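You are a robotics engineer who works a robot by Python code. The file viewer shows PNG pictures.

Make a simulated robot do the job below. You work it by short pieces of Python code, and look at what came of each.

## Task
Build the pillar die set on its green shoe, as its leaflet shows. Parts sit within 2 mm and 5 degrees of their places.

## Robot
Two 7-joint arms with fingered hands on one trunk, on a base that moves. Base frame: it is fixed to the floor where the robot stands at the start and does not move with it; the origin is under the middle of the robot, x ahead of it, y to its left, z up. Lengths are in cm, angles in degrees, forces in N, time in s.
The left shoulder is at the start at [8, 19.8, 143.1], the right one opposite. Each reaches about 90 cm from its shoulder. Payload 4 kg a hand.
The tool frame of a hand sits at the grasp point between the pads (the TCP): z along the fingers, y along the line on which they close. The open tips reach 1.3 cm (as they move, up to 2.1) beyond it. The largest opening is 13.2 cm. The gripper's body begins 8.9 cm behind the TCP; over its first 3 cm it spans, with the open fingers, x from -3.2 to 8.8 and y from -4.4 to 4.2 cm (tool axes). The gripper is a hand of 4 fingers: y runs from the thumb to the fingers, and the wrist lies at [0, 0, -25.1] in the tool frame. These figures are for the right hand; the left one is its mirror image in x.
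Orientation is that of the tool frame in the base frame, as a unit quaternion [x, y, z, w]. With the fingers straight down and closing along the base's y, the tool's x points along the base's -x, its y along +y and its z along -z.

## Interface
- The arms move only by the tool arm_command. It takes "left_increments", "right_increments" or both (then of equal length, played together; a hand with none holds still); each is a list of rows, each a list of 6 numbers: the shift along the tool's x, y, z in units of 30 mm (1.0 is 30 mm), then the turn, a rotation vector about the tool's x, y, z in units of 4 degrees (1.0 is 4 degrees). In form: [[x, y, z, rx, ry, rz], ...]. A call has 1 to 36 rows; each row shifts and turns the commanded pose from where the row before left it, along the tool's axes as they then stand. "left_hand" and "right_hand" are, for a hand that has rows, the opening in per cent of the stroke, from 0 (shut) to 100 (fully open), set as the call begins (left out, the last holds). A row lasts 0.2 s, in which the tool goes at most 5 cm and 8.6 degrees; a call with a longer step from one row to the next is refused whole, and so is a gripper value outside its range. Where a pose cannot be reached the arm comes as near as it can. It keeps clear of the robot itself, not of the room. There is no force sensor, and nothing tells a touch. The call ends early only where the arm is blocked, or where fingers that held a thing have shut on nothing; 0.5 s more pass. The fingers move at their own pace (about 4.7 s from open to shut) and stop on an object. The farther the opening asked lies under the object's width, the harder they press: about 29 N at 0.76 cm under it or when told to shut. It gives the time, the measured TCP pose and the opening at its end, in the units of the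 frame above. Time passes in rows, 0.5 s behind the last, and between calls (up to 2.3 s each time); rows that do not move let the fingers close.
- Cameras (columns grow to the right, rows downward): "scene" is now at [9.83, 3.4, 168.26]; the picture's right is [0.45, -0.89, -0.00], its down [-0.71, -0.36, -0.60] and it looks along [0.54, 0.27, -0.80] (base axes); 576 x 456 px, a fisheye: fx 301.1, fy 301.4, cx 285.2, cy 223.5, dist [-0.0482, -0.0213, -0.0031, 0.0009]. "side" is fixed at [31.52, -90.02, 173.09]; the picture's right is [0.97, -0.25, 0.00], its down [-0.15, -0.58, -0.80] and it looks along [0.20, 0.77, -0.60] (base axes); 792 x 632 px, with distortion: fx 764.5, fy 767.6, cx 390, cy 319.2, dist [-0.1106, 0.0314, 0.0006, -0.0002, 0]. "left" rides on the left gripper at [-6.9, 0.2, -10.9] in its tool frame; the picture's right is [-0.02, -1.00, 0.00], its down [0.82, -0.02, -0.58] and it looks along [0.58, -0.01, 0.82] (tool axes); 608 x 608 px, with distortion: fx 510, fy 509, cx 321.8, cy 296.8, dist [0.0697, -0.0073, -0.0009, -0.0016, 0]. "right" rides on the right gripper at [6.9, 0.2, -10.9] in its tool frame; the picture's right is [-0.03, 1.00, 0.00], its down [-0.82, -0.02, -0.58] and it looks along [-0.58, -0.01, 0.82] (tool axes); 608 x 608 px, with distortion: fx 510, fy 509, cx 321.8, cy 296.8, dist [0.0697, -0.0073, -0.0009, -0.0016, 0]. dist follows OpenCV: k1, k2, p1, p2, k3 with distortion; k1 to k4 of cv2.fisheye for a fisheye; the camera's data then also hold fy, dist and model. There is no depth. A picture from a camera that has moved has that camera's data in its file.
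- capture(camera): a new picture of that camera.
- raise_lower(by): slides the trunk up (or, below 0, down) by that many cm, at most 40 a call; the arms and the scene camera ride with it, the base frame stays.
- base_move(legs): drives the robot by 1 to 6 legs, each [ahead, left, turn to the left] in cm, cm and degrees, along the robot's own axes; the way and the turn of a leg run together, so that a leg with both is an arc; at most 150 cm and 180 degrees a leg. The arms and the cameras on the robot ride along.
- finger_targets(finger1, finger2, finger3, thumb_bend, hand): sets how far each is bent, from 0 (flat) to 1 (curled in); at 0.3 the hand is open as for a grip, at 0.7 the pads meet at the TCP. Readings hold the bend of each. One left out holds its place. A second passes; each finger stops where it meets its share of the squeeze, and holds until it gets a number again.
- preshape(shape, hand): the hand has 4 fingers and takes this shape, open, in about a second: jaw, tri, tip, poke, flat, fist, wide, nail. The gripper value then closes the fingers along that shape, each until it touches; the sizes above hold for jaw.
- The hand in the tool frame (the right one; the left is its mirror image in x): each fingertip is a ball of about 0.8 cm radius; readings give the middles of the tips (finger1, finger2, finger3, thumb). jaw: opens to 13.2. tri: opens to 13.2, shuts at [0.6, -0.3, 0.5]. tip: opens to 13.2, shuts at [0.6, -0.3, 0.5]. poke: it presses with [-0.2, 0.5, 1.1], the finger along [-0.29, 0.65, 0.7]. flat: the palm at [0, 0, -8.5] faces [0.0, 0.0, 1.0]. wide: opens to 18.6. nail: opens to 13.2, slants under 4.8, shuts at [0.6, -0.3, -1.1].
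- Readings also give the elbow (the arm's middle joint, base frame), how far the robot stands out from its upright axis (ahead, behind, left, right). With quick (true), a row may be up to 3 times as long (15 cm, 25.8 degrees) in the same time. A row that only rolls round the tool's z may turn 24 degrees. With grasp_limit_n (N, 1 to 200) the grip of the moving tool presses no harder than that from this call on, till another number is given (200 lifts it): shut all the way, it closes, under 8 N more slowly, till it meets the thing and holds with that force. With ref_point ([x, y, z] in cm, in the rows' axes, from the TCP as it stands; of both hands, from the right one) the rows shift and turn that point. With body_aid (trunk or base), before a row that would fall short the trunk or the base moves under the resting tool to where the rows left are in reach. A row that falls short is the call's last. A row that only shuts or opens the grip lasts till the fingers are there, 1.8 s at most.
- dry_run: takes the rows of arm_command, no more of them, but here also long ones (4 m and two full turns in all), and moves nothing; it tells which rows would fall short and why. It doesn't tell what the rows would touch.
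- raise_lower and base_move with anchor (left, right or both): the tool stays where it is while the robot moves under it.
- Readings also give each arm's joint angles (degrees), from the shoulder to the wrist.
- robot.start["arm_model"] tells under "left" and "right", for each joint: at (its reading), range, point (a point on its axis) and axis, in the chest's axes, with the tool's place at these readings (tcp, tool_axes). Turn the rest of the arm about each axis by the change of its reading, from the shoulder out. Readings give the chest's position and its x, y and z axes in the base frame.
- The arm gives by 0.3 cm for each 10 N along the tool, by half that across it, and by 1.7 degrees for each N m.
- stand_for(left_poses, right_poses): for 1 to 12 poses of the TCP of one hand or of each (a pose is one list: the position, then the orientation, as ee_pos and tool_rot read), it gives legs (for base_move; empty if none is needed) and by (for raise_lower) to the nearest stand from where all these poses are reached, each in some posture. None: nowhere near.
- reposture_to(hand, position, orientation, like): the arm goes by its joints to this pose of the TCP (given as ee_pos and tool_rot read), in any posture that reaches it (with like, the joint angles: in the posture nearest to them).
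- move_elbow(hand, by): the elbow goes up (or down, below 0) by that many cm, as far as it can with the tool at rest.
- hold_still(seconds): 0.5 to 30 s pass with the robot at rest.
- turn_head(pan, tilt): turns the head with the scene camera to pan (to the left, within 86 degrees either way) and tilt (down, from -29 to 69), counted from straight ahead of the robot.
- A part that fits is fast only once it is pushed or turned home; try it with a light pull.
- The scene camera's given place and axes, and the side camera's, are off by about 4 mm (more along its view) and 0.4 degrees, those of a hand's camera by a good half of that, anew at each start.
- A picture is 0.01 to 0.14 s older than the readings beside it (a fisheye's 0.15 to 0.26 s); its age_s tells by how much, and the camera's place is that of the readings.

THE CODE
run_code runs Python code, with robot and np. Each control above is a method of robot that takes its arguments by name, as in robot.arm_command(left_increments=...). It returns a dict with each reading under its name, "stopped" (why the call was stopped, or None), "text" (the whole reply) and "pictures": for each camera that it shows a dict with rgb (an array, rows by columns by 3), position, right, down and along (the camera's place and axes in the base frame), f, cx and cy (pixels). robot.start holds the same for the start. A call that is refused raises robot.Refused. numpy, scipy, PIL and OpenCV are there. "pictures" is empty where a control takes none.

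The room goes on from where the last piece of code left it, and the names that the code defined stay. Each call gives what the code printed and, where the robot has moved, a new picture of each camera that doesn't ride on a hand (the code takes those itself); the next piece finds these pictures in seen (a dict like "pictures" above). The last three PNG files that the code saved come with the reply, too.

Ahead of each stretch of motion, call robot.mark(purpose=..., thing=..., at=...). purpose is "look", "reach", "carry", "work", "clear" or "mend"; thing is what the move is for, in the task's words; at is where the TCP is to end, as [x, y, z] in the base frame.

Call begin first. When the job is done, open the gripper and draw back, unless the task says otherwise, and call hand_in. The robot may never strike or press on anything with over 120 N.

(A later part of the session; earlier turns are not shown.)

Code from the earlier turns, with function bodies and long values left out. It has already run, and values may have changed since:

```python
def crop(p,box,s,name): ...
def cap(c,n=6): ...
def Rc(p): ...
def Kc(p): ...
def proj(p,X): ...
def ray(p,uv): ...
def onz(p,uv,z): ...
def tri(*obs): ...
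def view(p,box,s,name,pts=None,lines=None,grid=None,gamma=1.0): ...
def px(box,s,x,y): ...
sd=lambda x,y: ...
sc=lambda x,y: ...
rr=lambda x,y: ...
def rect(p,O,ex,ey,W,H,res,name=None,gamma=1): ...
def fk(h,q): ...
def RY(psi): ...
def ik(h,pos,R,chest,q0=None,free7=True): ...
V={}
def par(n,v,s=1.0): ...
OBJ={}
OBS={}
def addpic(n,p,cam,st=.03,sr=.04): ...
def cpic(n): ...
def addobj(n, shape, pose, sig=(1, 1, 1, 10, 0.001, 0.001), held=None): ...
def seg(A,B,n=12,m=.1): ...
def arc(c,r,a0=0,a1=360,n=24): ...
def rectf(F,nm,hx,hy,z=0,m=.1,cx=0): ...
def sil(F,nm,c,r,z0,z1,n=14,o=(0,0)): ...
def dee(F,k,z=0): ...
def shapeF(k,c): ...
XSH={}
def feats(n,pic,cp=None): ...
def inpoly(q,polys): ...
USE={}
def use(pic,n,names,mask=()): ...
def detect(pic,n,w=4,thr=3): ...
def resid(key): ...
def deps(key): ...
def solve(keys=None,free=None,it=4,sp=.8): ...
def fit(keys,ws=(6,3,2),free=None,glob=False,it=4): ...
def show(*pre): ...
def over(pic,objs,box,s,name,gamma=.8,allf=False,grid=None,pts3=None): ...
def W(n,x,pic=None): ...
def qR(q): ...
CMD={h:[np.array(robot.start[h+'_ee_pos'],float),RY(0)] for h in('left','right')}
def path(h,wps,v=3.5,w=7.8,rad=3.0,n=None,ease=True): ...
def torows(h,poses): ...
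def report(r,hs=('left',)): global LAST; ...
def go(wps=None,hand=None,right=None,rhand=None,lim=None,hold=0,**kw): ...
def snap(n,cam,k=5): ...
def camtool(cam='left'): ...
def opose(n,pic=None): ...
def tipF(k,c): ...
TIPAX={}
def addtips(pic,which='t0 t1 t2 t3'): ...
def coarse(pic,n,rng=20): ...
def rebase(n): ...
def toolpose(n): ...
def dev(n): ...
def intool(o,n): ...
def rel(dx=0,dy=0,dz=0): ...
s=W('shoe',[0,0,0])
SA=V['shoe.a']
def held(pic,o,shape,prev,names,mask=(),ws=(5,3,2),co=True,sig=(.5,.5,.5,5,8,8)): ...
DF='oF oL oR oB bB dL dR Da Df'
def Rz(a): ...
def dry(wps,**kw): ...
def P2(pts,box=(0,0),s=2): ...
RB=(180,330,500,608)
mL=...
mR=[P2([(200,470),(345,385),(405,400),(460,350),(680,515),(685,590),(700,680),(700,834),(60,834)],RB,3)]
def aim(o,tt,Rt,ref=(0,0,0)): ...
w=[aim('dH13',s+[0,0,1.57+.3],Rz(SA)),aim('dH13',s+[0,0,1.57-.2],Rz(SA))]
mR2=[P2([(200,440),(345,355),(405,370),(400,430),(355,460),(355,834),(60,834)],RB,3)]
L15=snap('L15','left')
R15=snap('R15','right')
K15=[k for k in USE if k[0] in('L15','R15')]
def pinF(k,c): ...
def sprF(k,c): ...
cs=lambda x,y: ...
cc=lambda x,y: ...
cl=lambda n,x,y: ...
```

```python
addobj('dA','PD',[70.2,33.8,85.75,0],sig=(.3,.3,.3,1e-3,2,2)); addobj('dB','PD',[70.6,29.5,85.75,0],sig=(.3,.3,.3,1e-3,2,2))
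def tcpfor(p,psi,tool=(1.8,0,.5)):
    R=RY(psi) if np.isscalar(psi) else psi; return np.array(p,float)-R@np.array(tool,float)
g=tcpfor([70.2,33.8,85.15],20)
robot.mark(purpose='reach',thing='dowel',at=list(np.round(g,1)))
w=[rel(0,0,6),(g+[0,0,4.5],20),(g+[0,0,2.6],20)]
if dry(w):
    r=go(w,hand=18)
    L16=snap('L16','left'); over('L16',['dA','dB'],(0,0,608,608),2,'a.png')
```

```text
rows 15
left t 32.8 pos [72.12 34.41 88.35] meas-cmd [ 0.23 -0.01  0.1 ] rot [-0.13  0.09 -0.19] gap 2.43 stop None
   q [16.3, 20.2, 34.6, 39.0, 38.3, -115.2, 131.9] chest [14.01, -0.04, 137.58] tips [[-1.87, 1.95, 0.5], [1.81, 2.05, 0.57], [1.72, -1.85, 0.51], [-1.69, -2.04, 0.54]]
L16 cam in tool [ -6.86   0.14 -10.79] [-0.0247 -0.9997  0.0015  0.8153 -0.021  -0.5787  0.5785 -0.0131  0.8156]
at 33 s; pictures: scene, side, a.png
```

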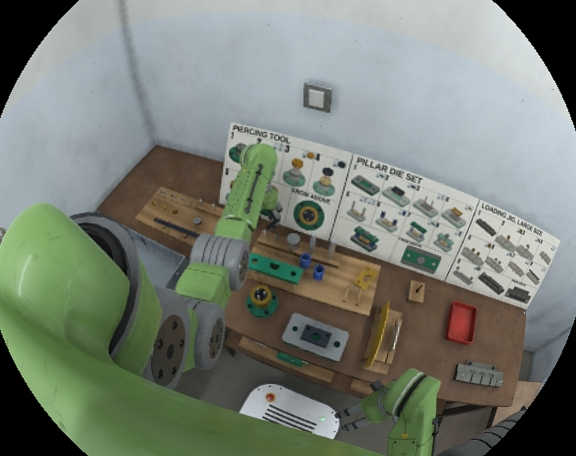

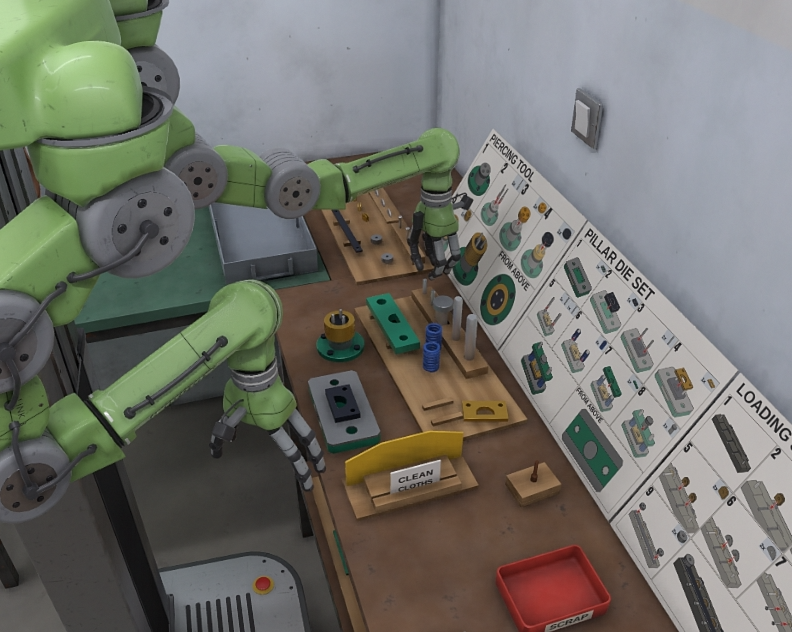

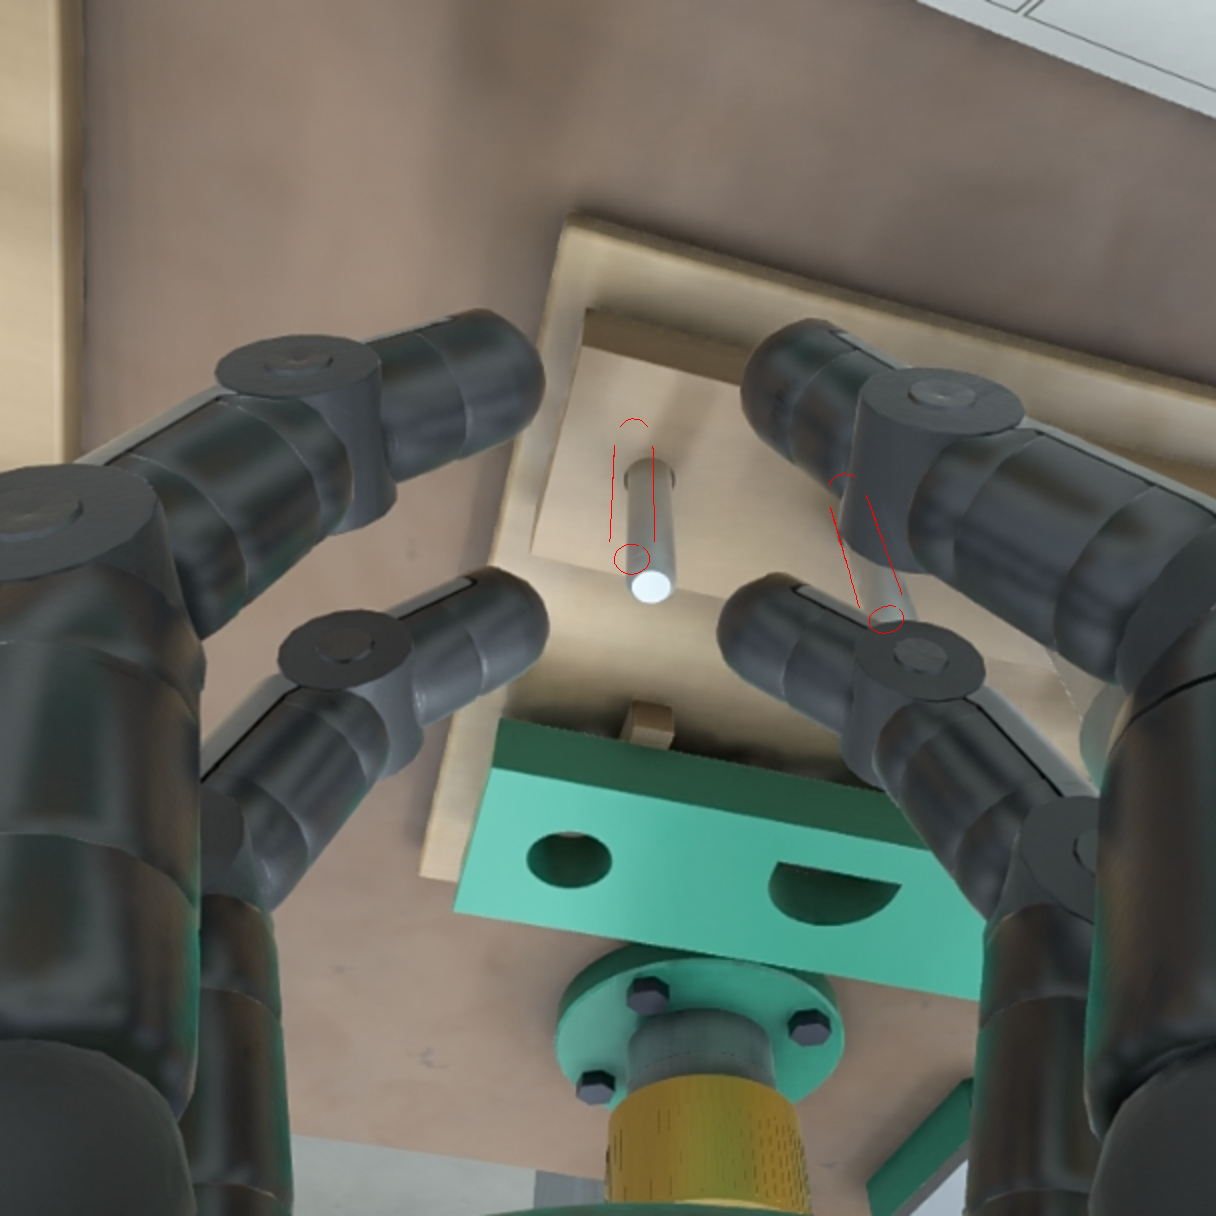

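```python
for k,v in {'TP.hx':2.55,'TP.hy':8.58,'TP.h':1.6,'TP.rL':.82,'TP.rR':.97,'TP.Dr':1.55,'TP.Dx':-.82,'TP.Df':-1.25}.items(): par(k,v,.2)
print(tri(cl('L2',980,829),cl('L7',718,942),(cpic('S0'),px((290,260),5,567,388))),tri(cl('L16',569,860),(cpic('S0'),px((290,260),5,457,208))))
a1=tri(cl('L2',980,829),cl('L7',718,942),(cpic('S0'),px((290,260),5,567,388)))[0]; a2=tri(cl('L16',569,860),(cpic('S0'),px((290,260),5,457,208)))[0]
addobj('tp0','TP',[*((a1+a2)/2),185.5])
use('S0','tp0','oF oL oR oB hL hR Da Df bL'); use('C0','tp0','oF oL oR hL hR')
use('L2','tp0','oL oF hL Da Df bL',[P2([(1000,680),(1216,680),(1216,1216),(1060,1216),(1130,960)]),P2([(800,700),(870,700),(870,780),(800,780)])]); use('L7','tp0','oL oF oB hL Da Df bL',[P2([(500,700),(625,700),(625,860),(500,860)])])
use('L16','tp0','oF oB oR hR Da Df bF',[P2([(860,700),(1216,700),(1216,1216),(975,1216),(975,920)])])
for k in [k for k in USE if k[1]=='tp0']: coarse(*k,rng=8)
solve([k for k in USE if k[1]=='tp0'],['tp0','L16'])
fit([k for k in USE if k[1]=='tp0'],(4,3,2),['tp0','TP','L16'])
V['PD.r']=.39; V['PD.rt']=.31
x=tri(cl('L16',650,586),cs(220,100))[0]; print(x)
addobj('dA','PD',[*x,0],sig=(.3,.3,.3,1e-3,1,1))
use('L16','dA','top s1 s2'); use('S0','dA','s1 s2')
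fit([('L16','dA')],(4,3,2),['dA.x','dA.y','PD.r','PD.rt'])
show('dA','PD')
G=[k for k in OBS if not OBJ[k[1]]['held'] and k[0] not in('L14','R14')]
solve(G,it=2); fit([k for k in USE if k[1] in('tp0',)]+[('L16','dA')],(2,),['tp0']); solve(G,it=2)
show('dA','PD','tp0','TP','shoe','die','left','side','L16'); dev('L16')
over('L16',['dA','tp0'],(150,150,550,550),3,'a.png'); over('S0',['dA','tp0'],(360,270,490,380),9,'b.png',allf=True)
```

```text
(array([61.75, 19.41, 83.33]), [0.02, 0.01, 0.03]) (array([60.46, 31.65, 83.46]), [0.01, 0.01])
shift S0 tp0 [-1  0]
shift C0 tp0 [-1  0]
shift L2 tp0 [0 1]
shift L7 tp0 [-1  1]
shift L16 tp0 [3 2]
('S0', 'tp0') 140 med 0.13 out 0
('C0', 'tp0') 84 med 0.37 out 0
('L2', 'tp0') 87 med 0.14 out 3
('L7', 'tp0') 103 med 0.14 out 1
('L16', 'tp0') 98 med 0.15 out 1
[70.15 33.63 86.01]
('L16', 'dA') 48 med 0.15 out 0
dA x=70.150(0.01) y=33.593(0.01) z=86.008(0.00) a=0.000(0.00) i=0.000(0.00) j=0.000(0.00)
PD r=0.394(0.01) rt=0.306(0.01) rb=0.280(0.00) L=4.400(0.00) v=2.500(0.00)
('S0', 'tp0') 140 med 0.13 out 0
('C0', 'tp0') 84 med 0.27 out 0
('L2', 'tp0') 86 med 0.13 out 3
('L7', 'tp0') 103 med 0.15 out 1
('L16', 'tp0') 98 med 0.13 out 1
('L16', 'dA') 48 med 0.16 out 0
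dA x=70.116(0.16) y=33.472(0.09) z=86.108(0.24) a=0.000(0.00) i=-0.039(0.47) j=0.072(0.91)
PD r=0.391(0.01) rt=0.303(0.01) rb=0.280(0.10) L=4.400(0.50) v=2.500(0.00)
tp0 x=61.084(0.04) y=25.449(0.05) z=83.370(0.05) a=185.964(0.11) i=0.000(0.00) j=0.000(0.00)
TP hx=2.508(0.01) hy=8.521(0.02) h=1.600(0.01) rL=0.828(0.01) rR=0.980(0.01) Dr=1.544(0.01) Dx=-0.811(0.02) Df=-1.240(0.01)
shoe x=47.146(0.04) y=5.447(0.04) z=81.970(0.04) a=2.424(0.10) i=0.000(0.00) j=0.000(0.00)
die x=47.151(0.04) y=5.447(0.04) z=83.083(0.04) a=2.432(0.15) i=-0.024(0.15) j=-0.002(0.17)
left c0=-0.027(0.03) c1=0.012(0.03) c2=0.036(0.05) c3=0.047(0.08) c4=-0.314(0.10) c5=0.035(0.08) f=0.001(0.00) tr=0.793(0.01)
side c0=0.107(0.29) c1=-0.068(0.26) c2=-0.135(0.35) c3=-0.021(0.10) c4=0.099(0.12) c5=-0.063(0.10) f=-0.001(0.00)
L16 p0=-0.029(0.07) p1=-0.062(0.06) p2=-0.062(0.06) p3=-0.002(0.09) p4=-0.000(0.09) p5=-0.028(0.08)
L16 true-cmd [ 0.24  0.02 -0.01] [ 0.01  0.23 -0.18]
at 33 s; pictures: a.png, b.png
```

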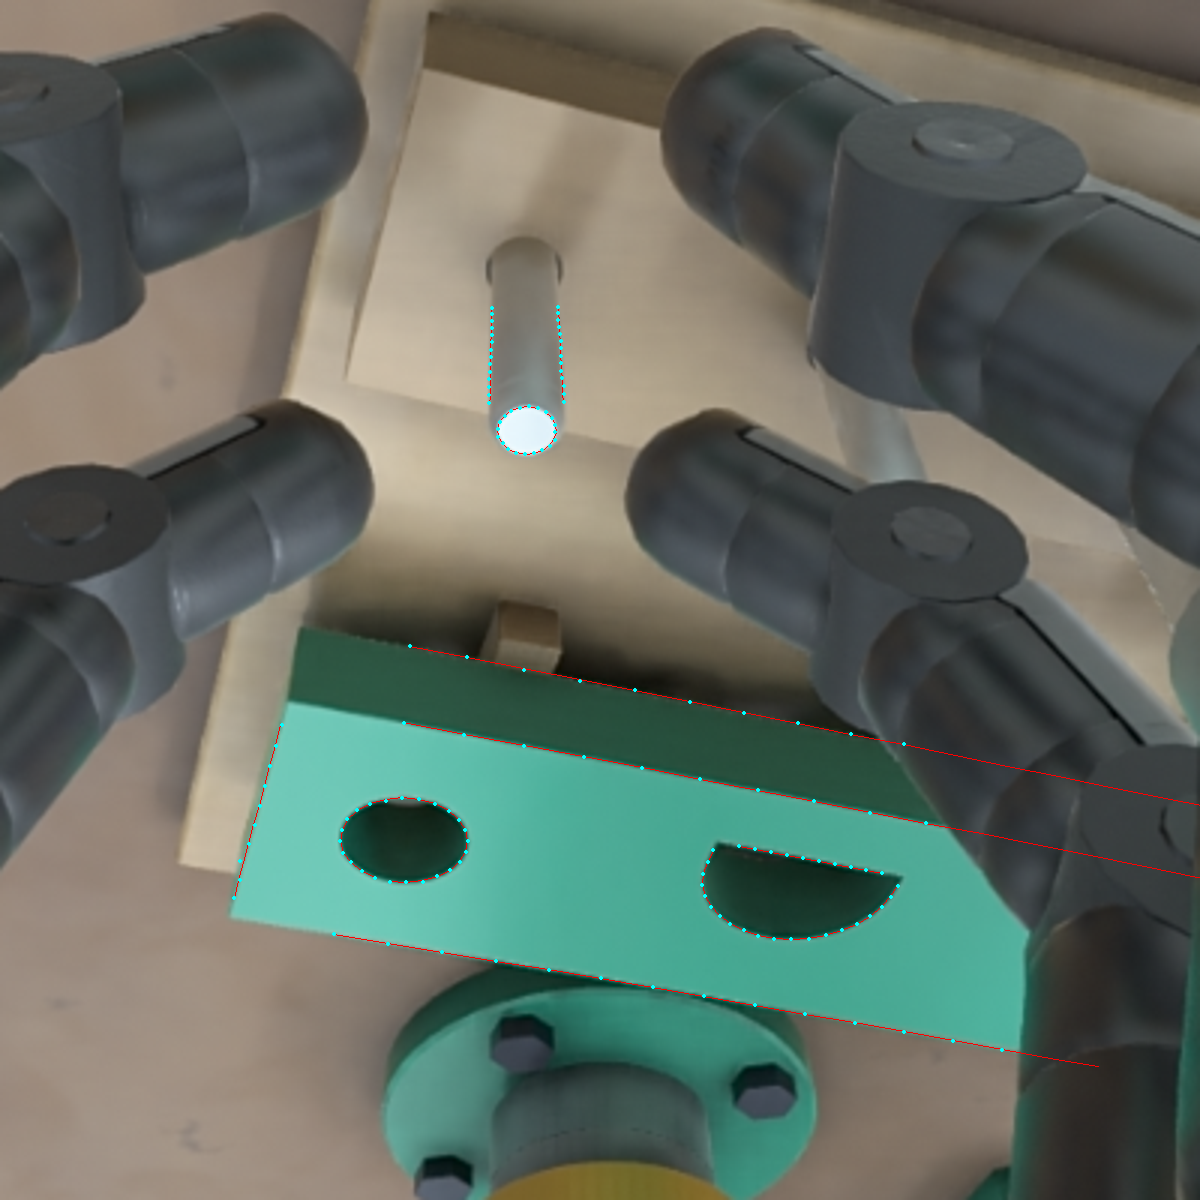

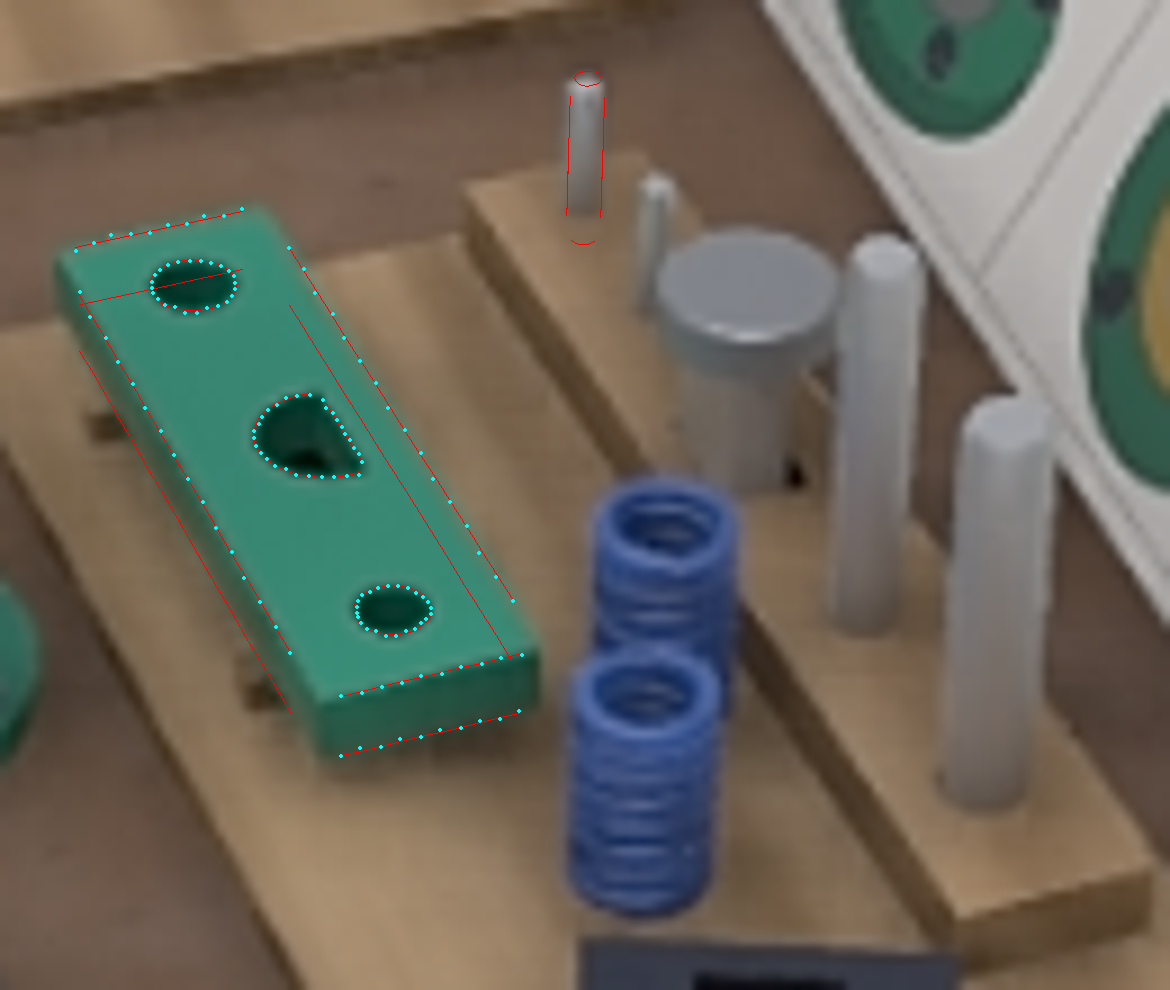

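```python
use('S0','dA','s1 s2 top',[[(415,279.5),(435,279.5),(435,281),(415,281)]])
fit([('S0','dA'),('L16','dA')],(1.5,1.5),['dA']); show('dA')
s=W('shoe',[0,0,0]); SA=V['shoe.a']
rebase('L16')
g=tcpfor(W('dA',[0,0,-.85]),20)
r=go([(g,20)],v=1.2,hand=13)
L17=snap('L17','left'); S17=snap('S17','side')
use('L17','dA','top s1 s2'); use('L17','tp0','oF oB hR',[P2([(0,600),(450,600),(420,760),(260,950),(0,950)]),P2([(800,600),(1216,600),(1216,1216),(940,1216),(940,940),(800,760)])])
coarse('L17','tp0',8); coarse('L17','dA',8); solve([('L17','tp0'),('L17','dA')],['L17'])
fit([('L17','tp0'),('L17','dA')],(3,2),['L17']); dev('L17'); print(intool('dA','L17')[0])
over('L17',['dA','tp0'],(150,150,550,550),3,'a.png')
```

```text
('S0', 'dA') 42 med 0.23 out 2
('L16', 'dA') 48 med 0.13 out 0
dA x=70.014(0.03) y=33.429(0.01) z=85.951(0.04) a=0.000(0.00) i=-0.147(0.42) j=0.387(0.79)
rebase [ 0.24  0.02 -0.01] [ 0.01  0.23 -0.18]
rows 3
left t 34.2 pos [71.62 33.83 85.6 ] meas-cmd [-0.08 -0.21 -0.  ] rot [-0.02  0.11  0.15] gap 1.72 stop None
   q [16.0, 19.7, 31.9, 39.0, 35.8, -110.4, 129.9] chest [14.0, -0.05, 137.58] tips [[-1.76, 1.55, 0.51], [1.76, 1.77, 0.44], [1.86, -1.7, 0.52], [-1.86, -1.67, 0.44]]
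L17 cam in tool [ -6.83   0.32 -10.9 ] [-0.025  -0.9997 -0.0012  0.8171 -0.0198 -0.5762  0.576  -0.0154  0.8173]
shift L17 tp0 [-1  1]
shift L17 dA [2 2]
('L17', 'tp0') 45 med 0.18 out 0
('L17', 'dA') 48 med 0.27 out 0
L17 true-cmd [-0.1  -0.   -0.03] [0.   0.17 0.23]
[ 1.7  -0.03 -0.38]
at 34 s; pictures: scene, side, a.png
```

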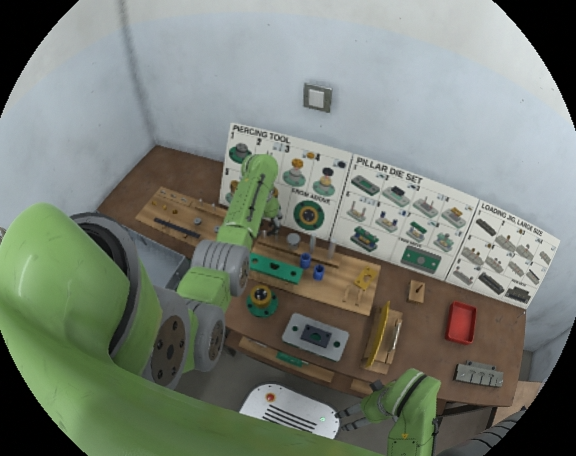

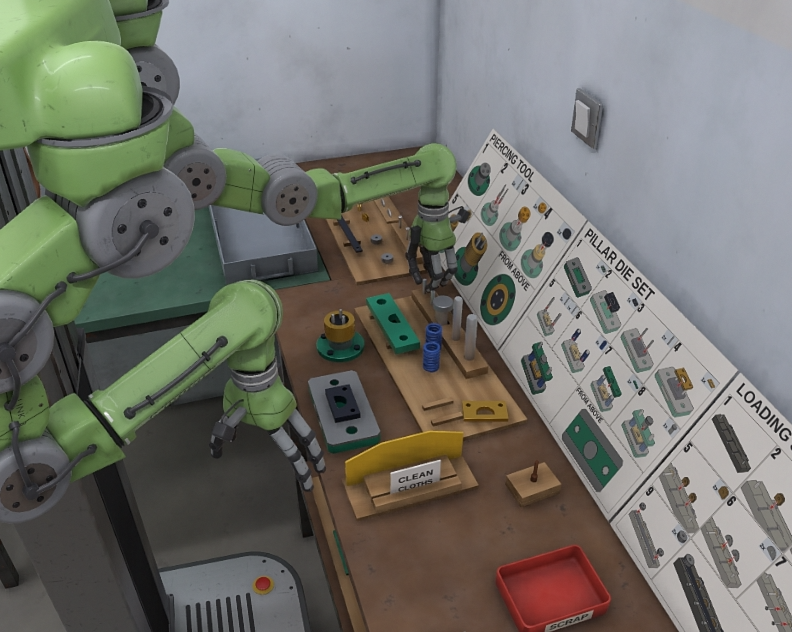

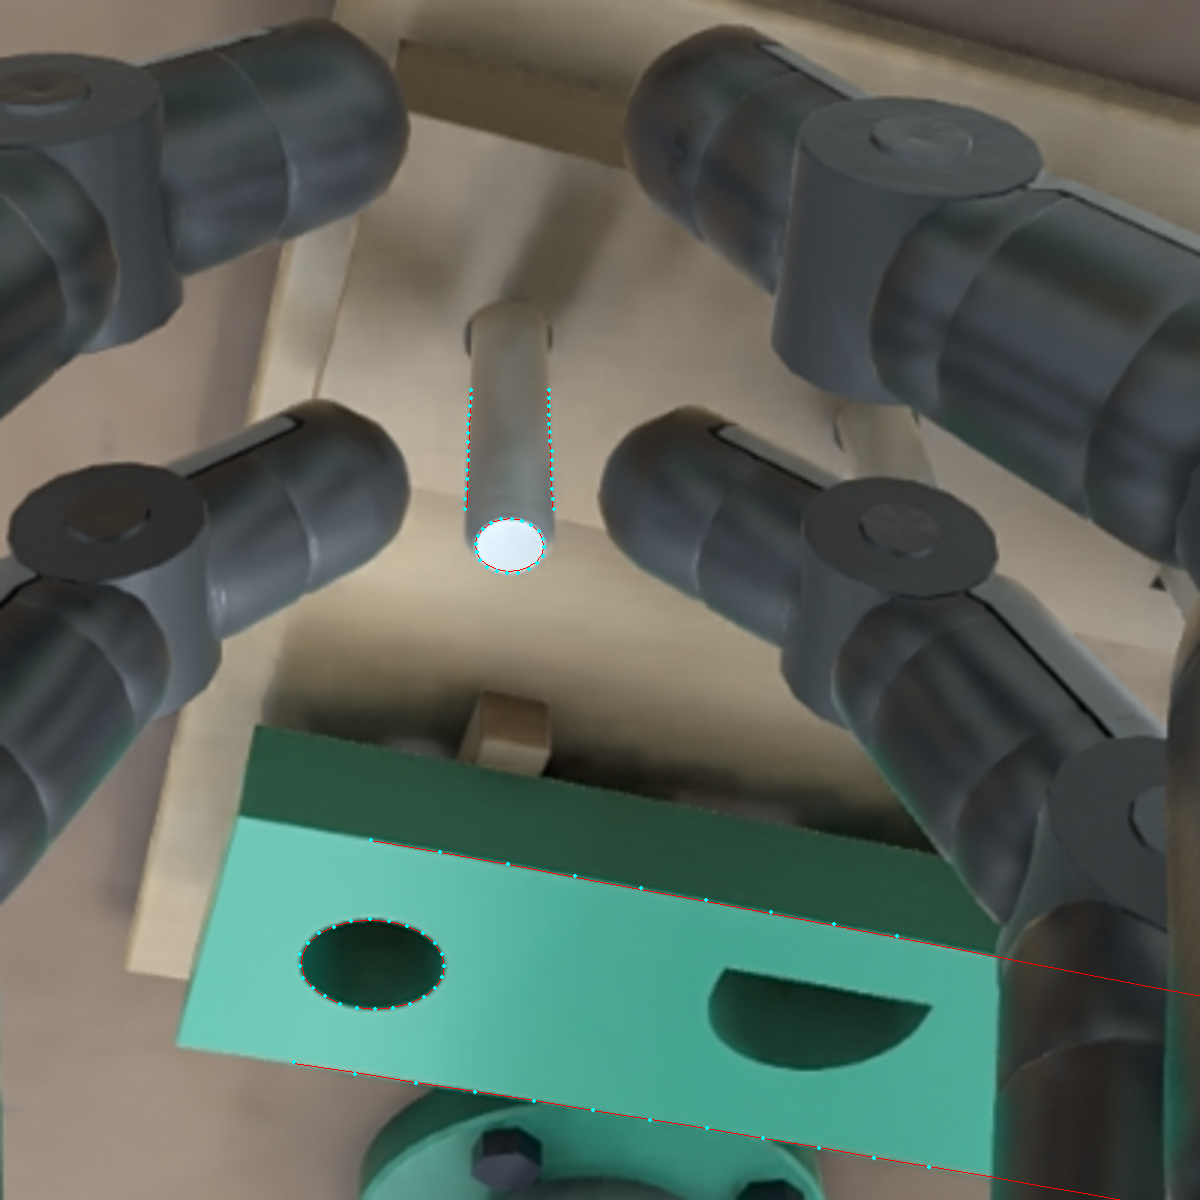

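```python
addtips('L17'); TIPAX['FTL17']=[np.array([0,-.6,.8])]*2+[np.array([0,.6,.8])]*2
for i,x in enumerate([-1.8,1.8,1.8,-1.8]): par(f'FTL17.x{i}',x,.01)
fit([('L17','tipsL17')],(5,3),['FTL17'])
ks=[('S0','dA'),('L16','dA'),('L17','dA'),('L16','tp0'),('L17','tp0')]
fit(ks,(2,2),['dA','L16','L17','PD.r','PD.rt']); show('dA','PD','FTL17'); ti,Ri=intool('dA','L17'); e=ti+Ri@[0,0,-.85]; print(e)
dlt=CMD['left'][1]@np.array([e[0]-1.8,e[1],0]); print(dlt)
```

```text
('L17', 'tipsL17') 56 med 0.31 out 13
('S0', 'dA') 42 med 0.30 out 2
('L16', 'dA') 48 med 0.17 out 0
('L17', 'dA') 48 med 0.16 out 0
('L16', 'tp0') 98 med 0.16 out 1
('L17', 'tp0') 45 med 0.14 out 0
dA x=70.004(0.03) y=33.421(0.02) z=85.975(0.04) a=0.000(0.00) i=-0.172(0.37) j=0.460(0.80)
PD r=0.398(0.00) rt=0.305(0.00) rb=0.280(0.10) L=4.400(0.50) v=2.500(0.00)
FTL17 x0=-1.805(0.01) y0=1.661(0.01) z0=0.556(0.03) x1=1.796(0.01) y1=1.706(0.01) z1=0.505(0.02) x2=1.800(0.01) y2=-1.674(0.01) z2=0.521(0.02) x3=-1.814(0.01) y3=-1.668(0.01) z3=0.583(0.03)
[ 1.69 -0.03  0.44]
[ 0.11  0.01 -0.  ]
at 34 s; pictures: none, as the robot has not moved
```

```python
r=go([rel(*dlt)],hand=0,lim=6,hold=3)
L18=snap('L18','left'); over('L18',['dA'],(150,150,550,550),3,'a.png'); print(r['left_bend'])
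```

```text
rows 4
left t 35.4 pos [71.55 33.81 85.57] meas-cmd [-0.26 -0.24 -0.03] rot [-0.04  0.23  0.15] gap 0.0 stop None
   q [16.0, 20.0, 31.7, 38.8, 35.7, -110.3, 129.8] chest [14.02, -0.04, 137.58] tips [[-1.77, 0.79, 0.62], [1.81, 1.06, 0.56], [1.92, -1.03, 0.63], [-1.79, -0.44, 0.56]]
L18 cam in tool [ -7.07   0.19 -10.91] [-0.0248 -0.9997 -0.0004  0.8163 -0.02   -0.5772  0.577  -0.0146  0.8166]
[0.7, 0.69, 0.68, 0.7]
at 35 s; pictures: scene, side, a.png
```

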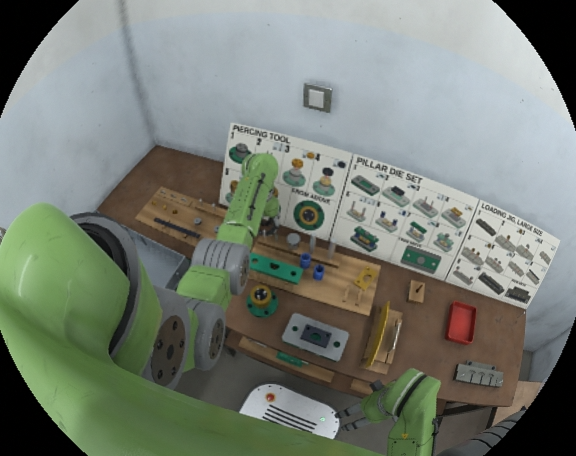

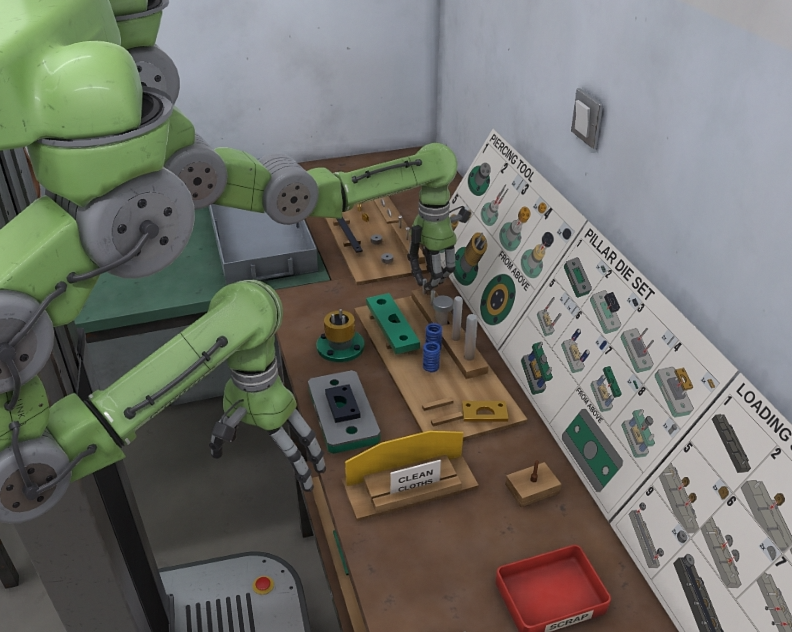

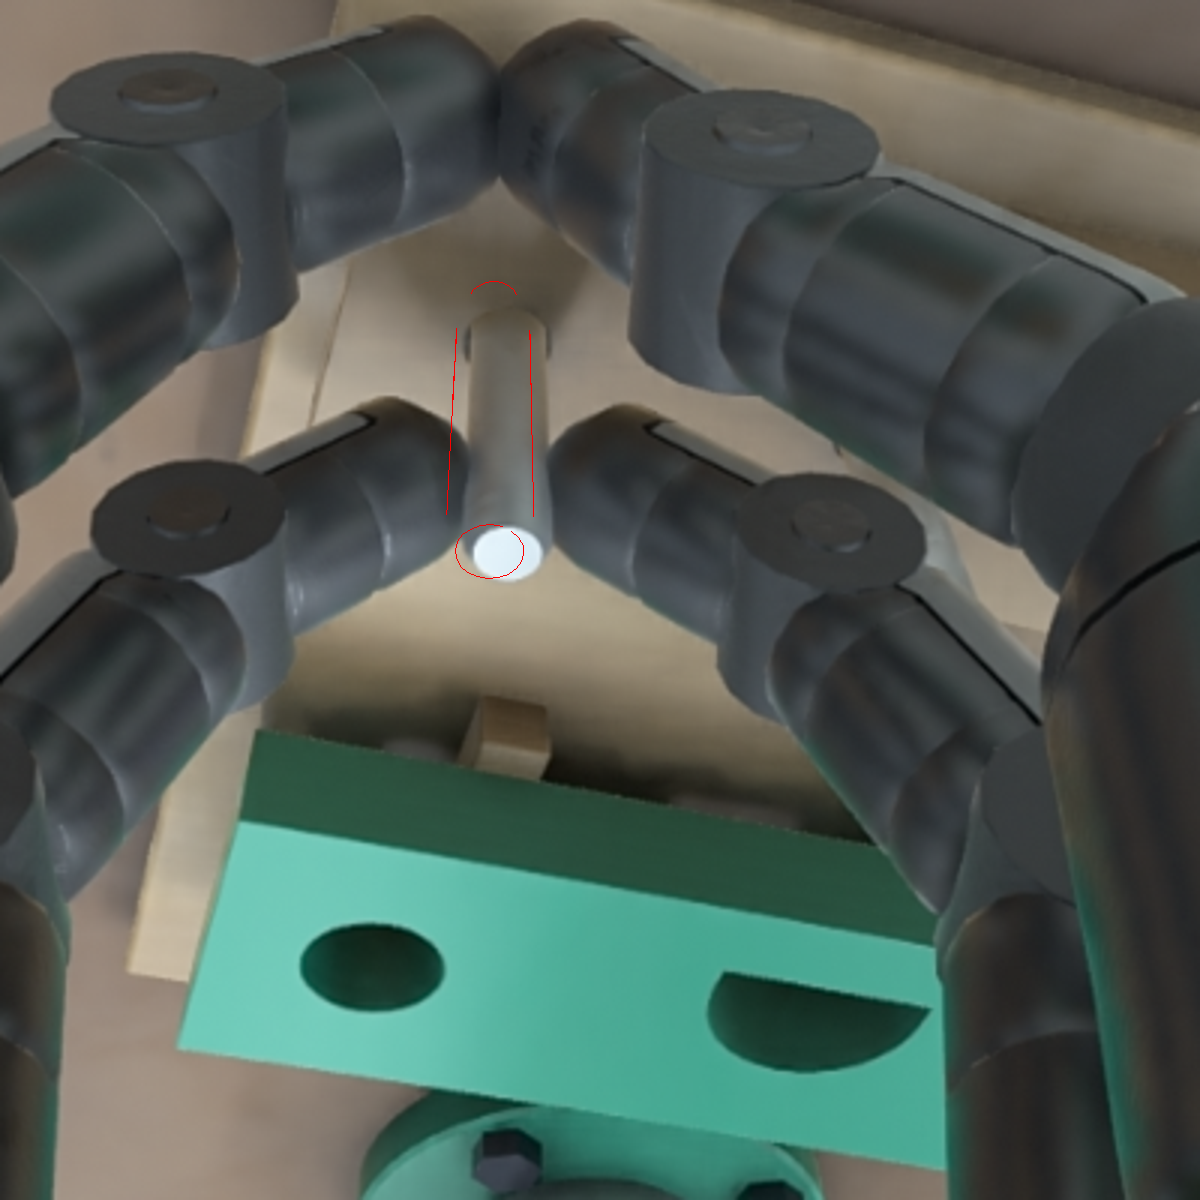

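```python
hA=W('die',[V['dw.x'],V['dw.y'],0]); hB=W('die',[V['dw.x'],-V['dw.y'],0]); print(hA,hB)
robot.mark(purpose='carry',thing='dowel',at=list(np.round(tcpfor(hA+[0,0,1.2],-15),1)))
r=go([rel(0,0,3.2)],v=.8)
L19=snap('L19','left'); S19=snap('S19','side',8); view(L19,(150,150,550,550),3,'a.png'); view(S19,(390,230,480,320),10,'b.png',gamma=.8)
```

```text
[48.13  8.3  83.08] [48.37  2.69 83.08]
rows 4
left t 36.8 pos [71.6  33.98 88.9 ] meas-cmd [-0.21 -0.07  0.1 ] rot [-0.02  0.11  0.15] gap 0.0 stop None
   q [16.0, 18.0, 36.8, 41.1, 39.8, -118.0, 133.9] chest [13.98, 0.03, 137.27] tips [[-1.77, 0.78, 0.47], [1.81, 1.06, 0.56], [1.92, -1.03, 0.63], [-1.75, -0.54, 0.48]]
L19 cam in tool [ -6.86   0.18 -10.96] [-0.0255 -0.9997 -0.0015  0.8157 -0.02   -0.5781  0.5779 -0.016   0.8159]
at 37 s; pictures: scene, side, a.png, b.png
```

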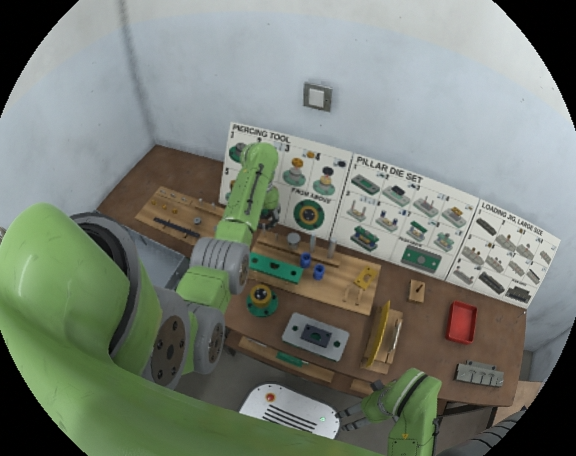

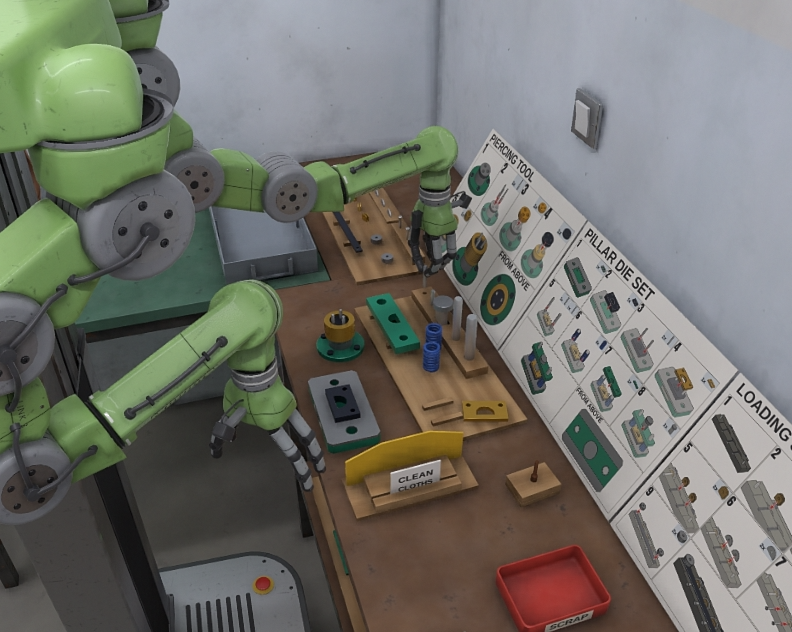

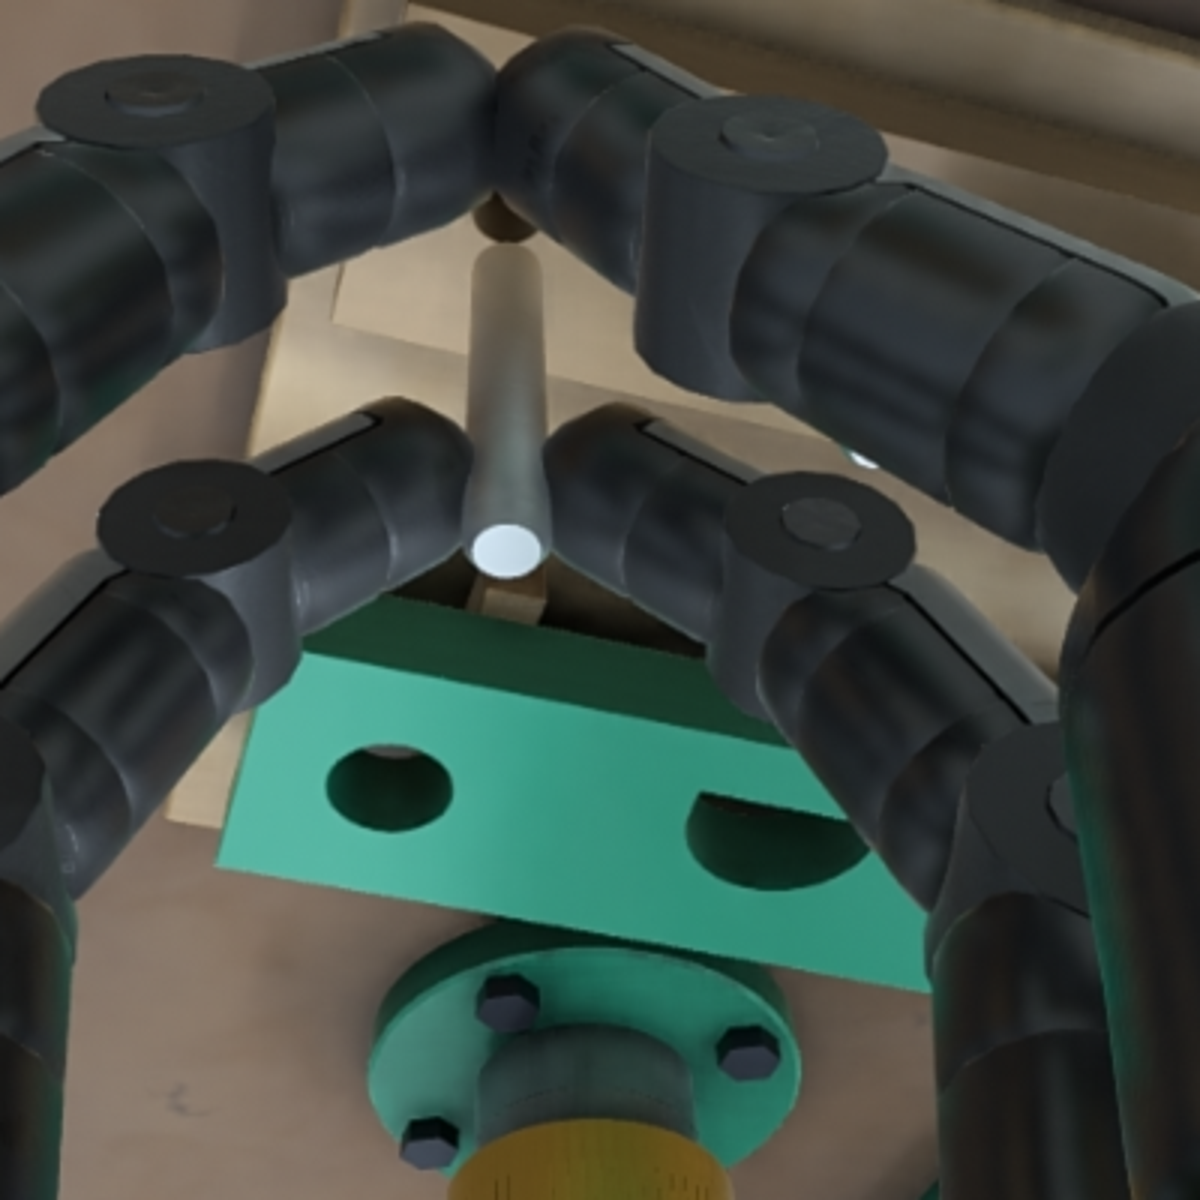

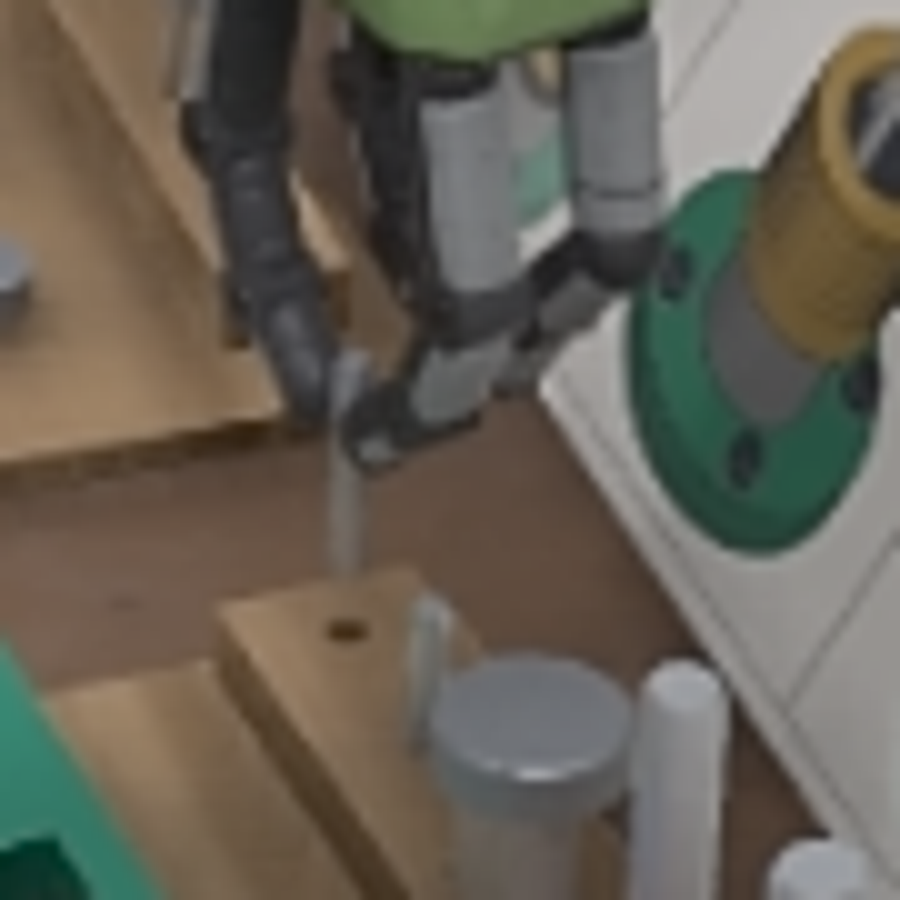

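```python
par('PD.L',5.15,.05); par('PD.rb',V['PD.rt'],.02)
x=W('dA',[0,0,0])+[0,0,3.2]; addobj('tmp','PD',[*x,0])
mD=[[(290,296),(345,296),(345,324),(290,324)]]
held('L19','dH19','PD','tmp','top l1 l2 bot',mD,sig=(.2,.2,.1,1e-3,3,3))
g=tcpfor(hA+[0,0,.8+5.15],-15,(1.78,0,-.38))
w=[(CMD['left'][0]+[-4,-3.5,1.8],14),(g+[2,2.3,1.5],-12),(g,-15)]
if dry(w,v=2.6):
    r=go(w,v=2.6)
    L20=snap('L20','left'); R20=snap('R20','right'); S20=snap('S20','side')
    over('L20',['dH19','die','shoe'],(0,0,608,608),2,'a.png'); over('R20',['shoe','die'],RB,3,'b.png')
```

```text
shift L19 dH19 [1 5]
('L19', 'dH19') 60 med 0.17 out 2
dH19 x=69.862(0.06) y=33.330(0.02) z=89.291(0.07) a=0.000(0.00) i=0.230(0.17) j=-0.733(0.29)
in tool [ 1.8   0.   -0.34]
rows 16
left t 41.0 pos [49.64  7.61 88.8 ] meas-cmd [-0.21 -0.23  0.15] rot [0.24 0.08 0.3 ] gap 0.0 stop None
   q [-23.5, -36.9, 60.2, 80.6, 47.4, -131.0, 146.3] chest [13.8, -0.0, 137.52] tips [[-1.77, 0.78, 0.47], [1.81, 1.06, 0.56], [1.92, -1.03, 0.63], [-1.75, -0.54, 0.48]]
L20 cam in tool [ -6.75   0.3  -10.85] [-0.0241 -0.9997 -0.0002  0.8165 -0.0196 -0.5771  0.5769 -0.0141  0.8167]
R20 cam in tool [  7.08   0.22 -10.98] [-0.0253  0.9997  0.0023 -0.8154 -0.0193 -0.5785 -0.5783 -0.0165  0.8157]
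at 41 s; pictures: scene, side, a.png, b.png
```

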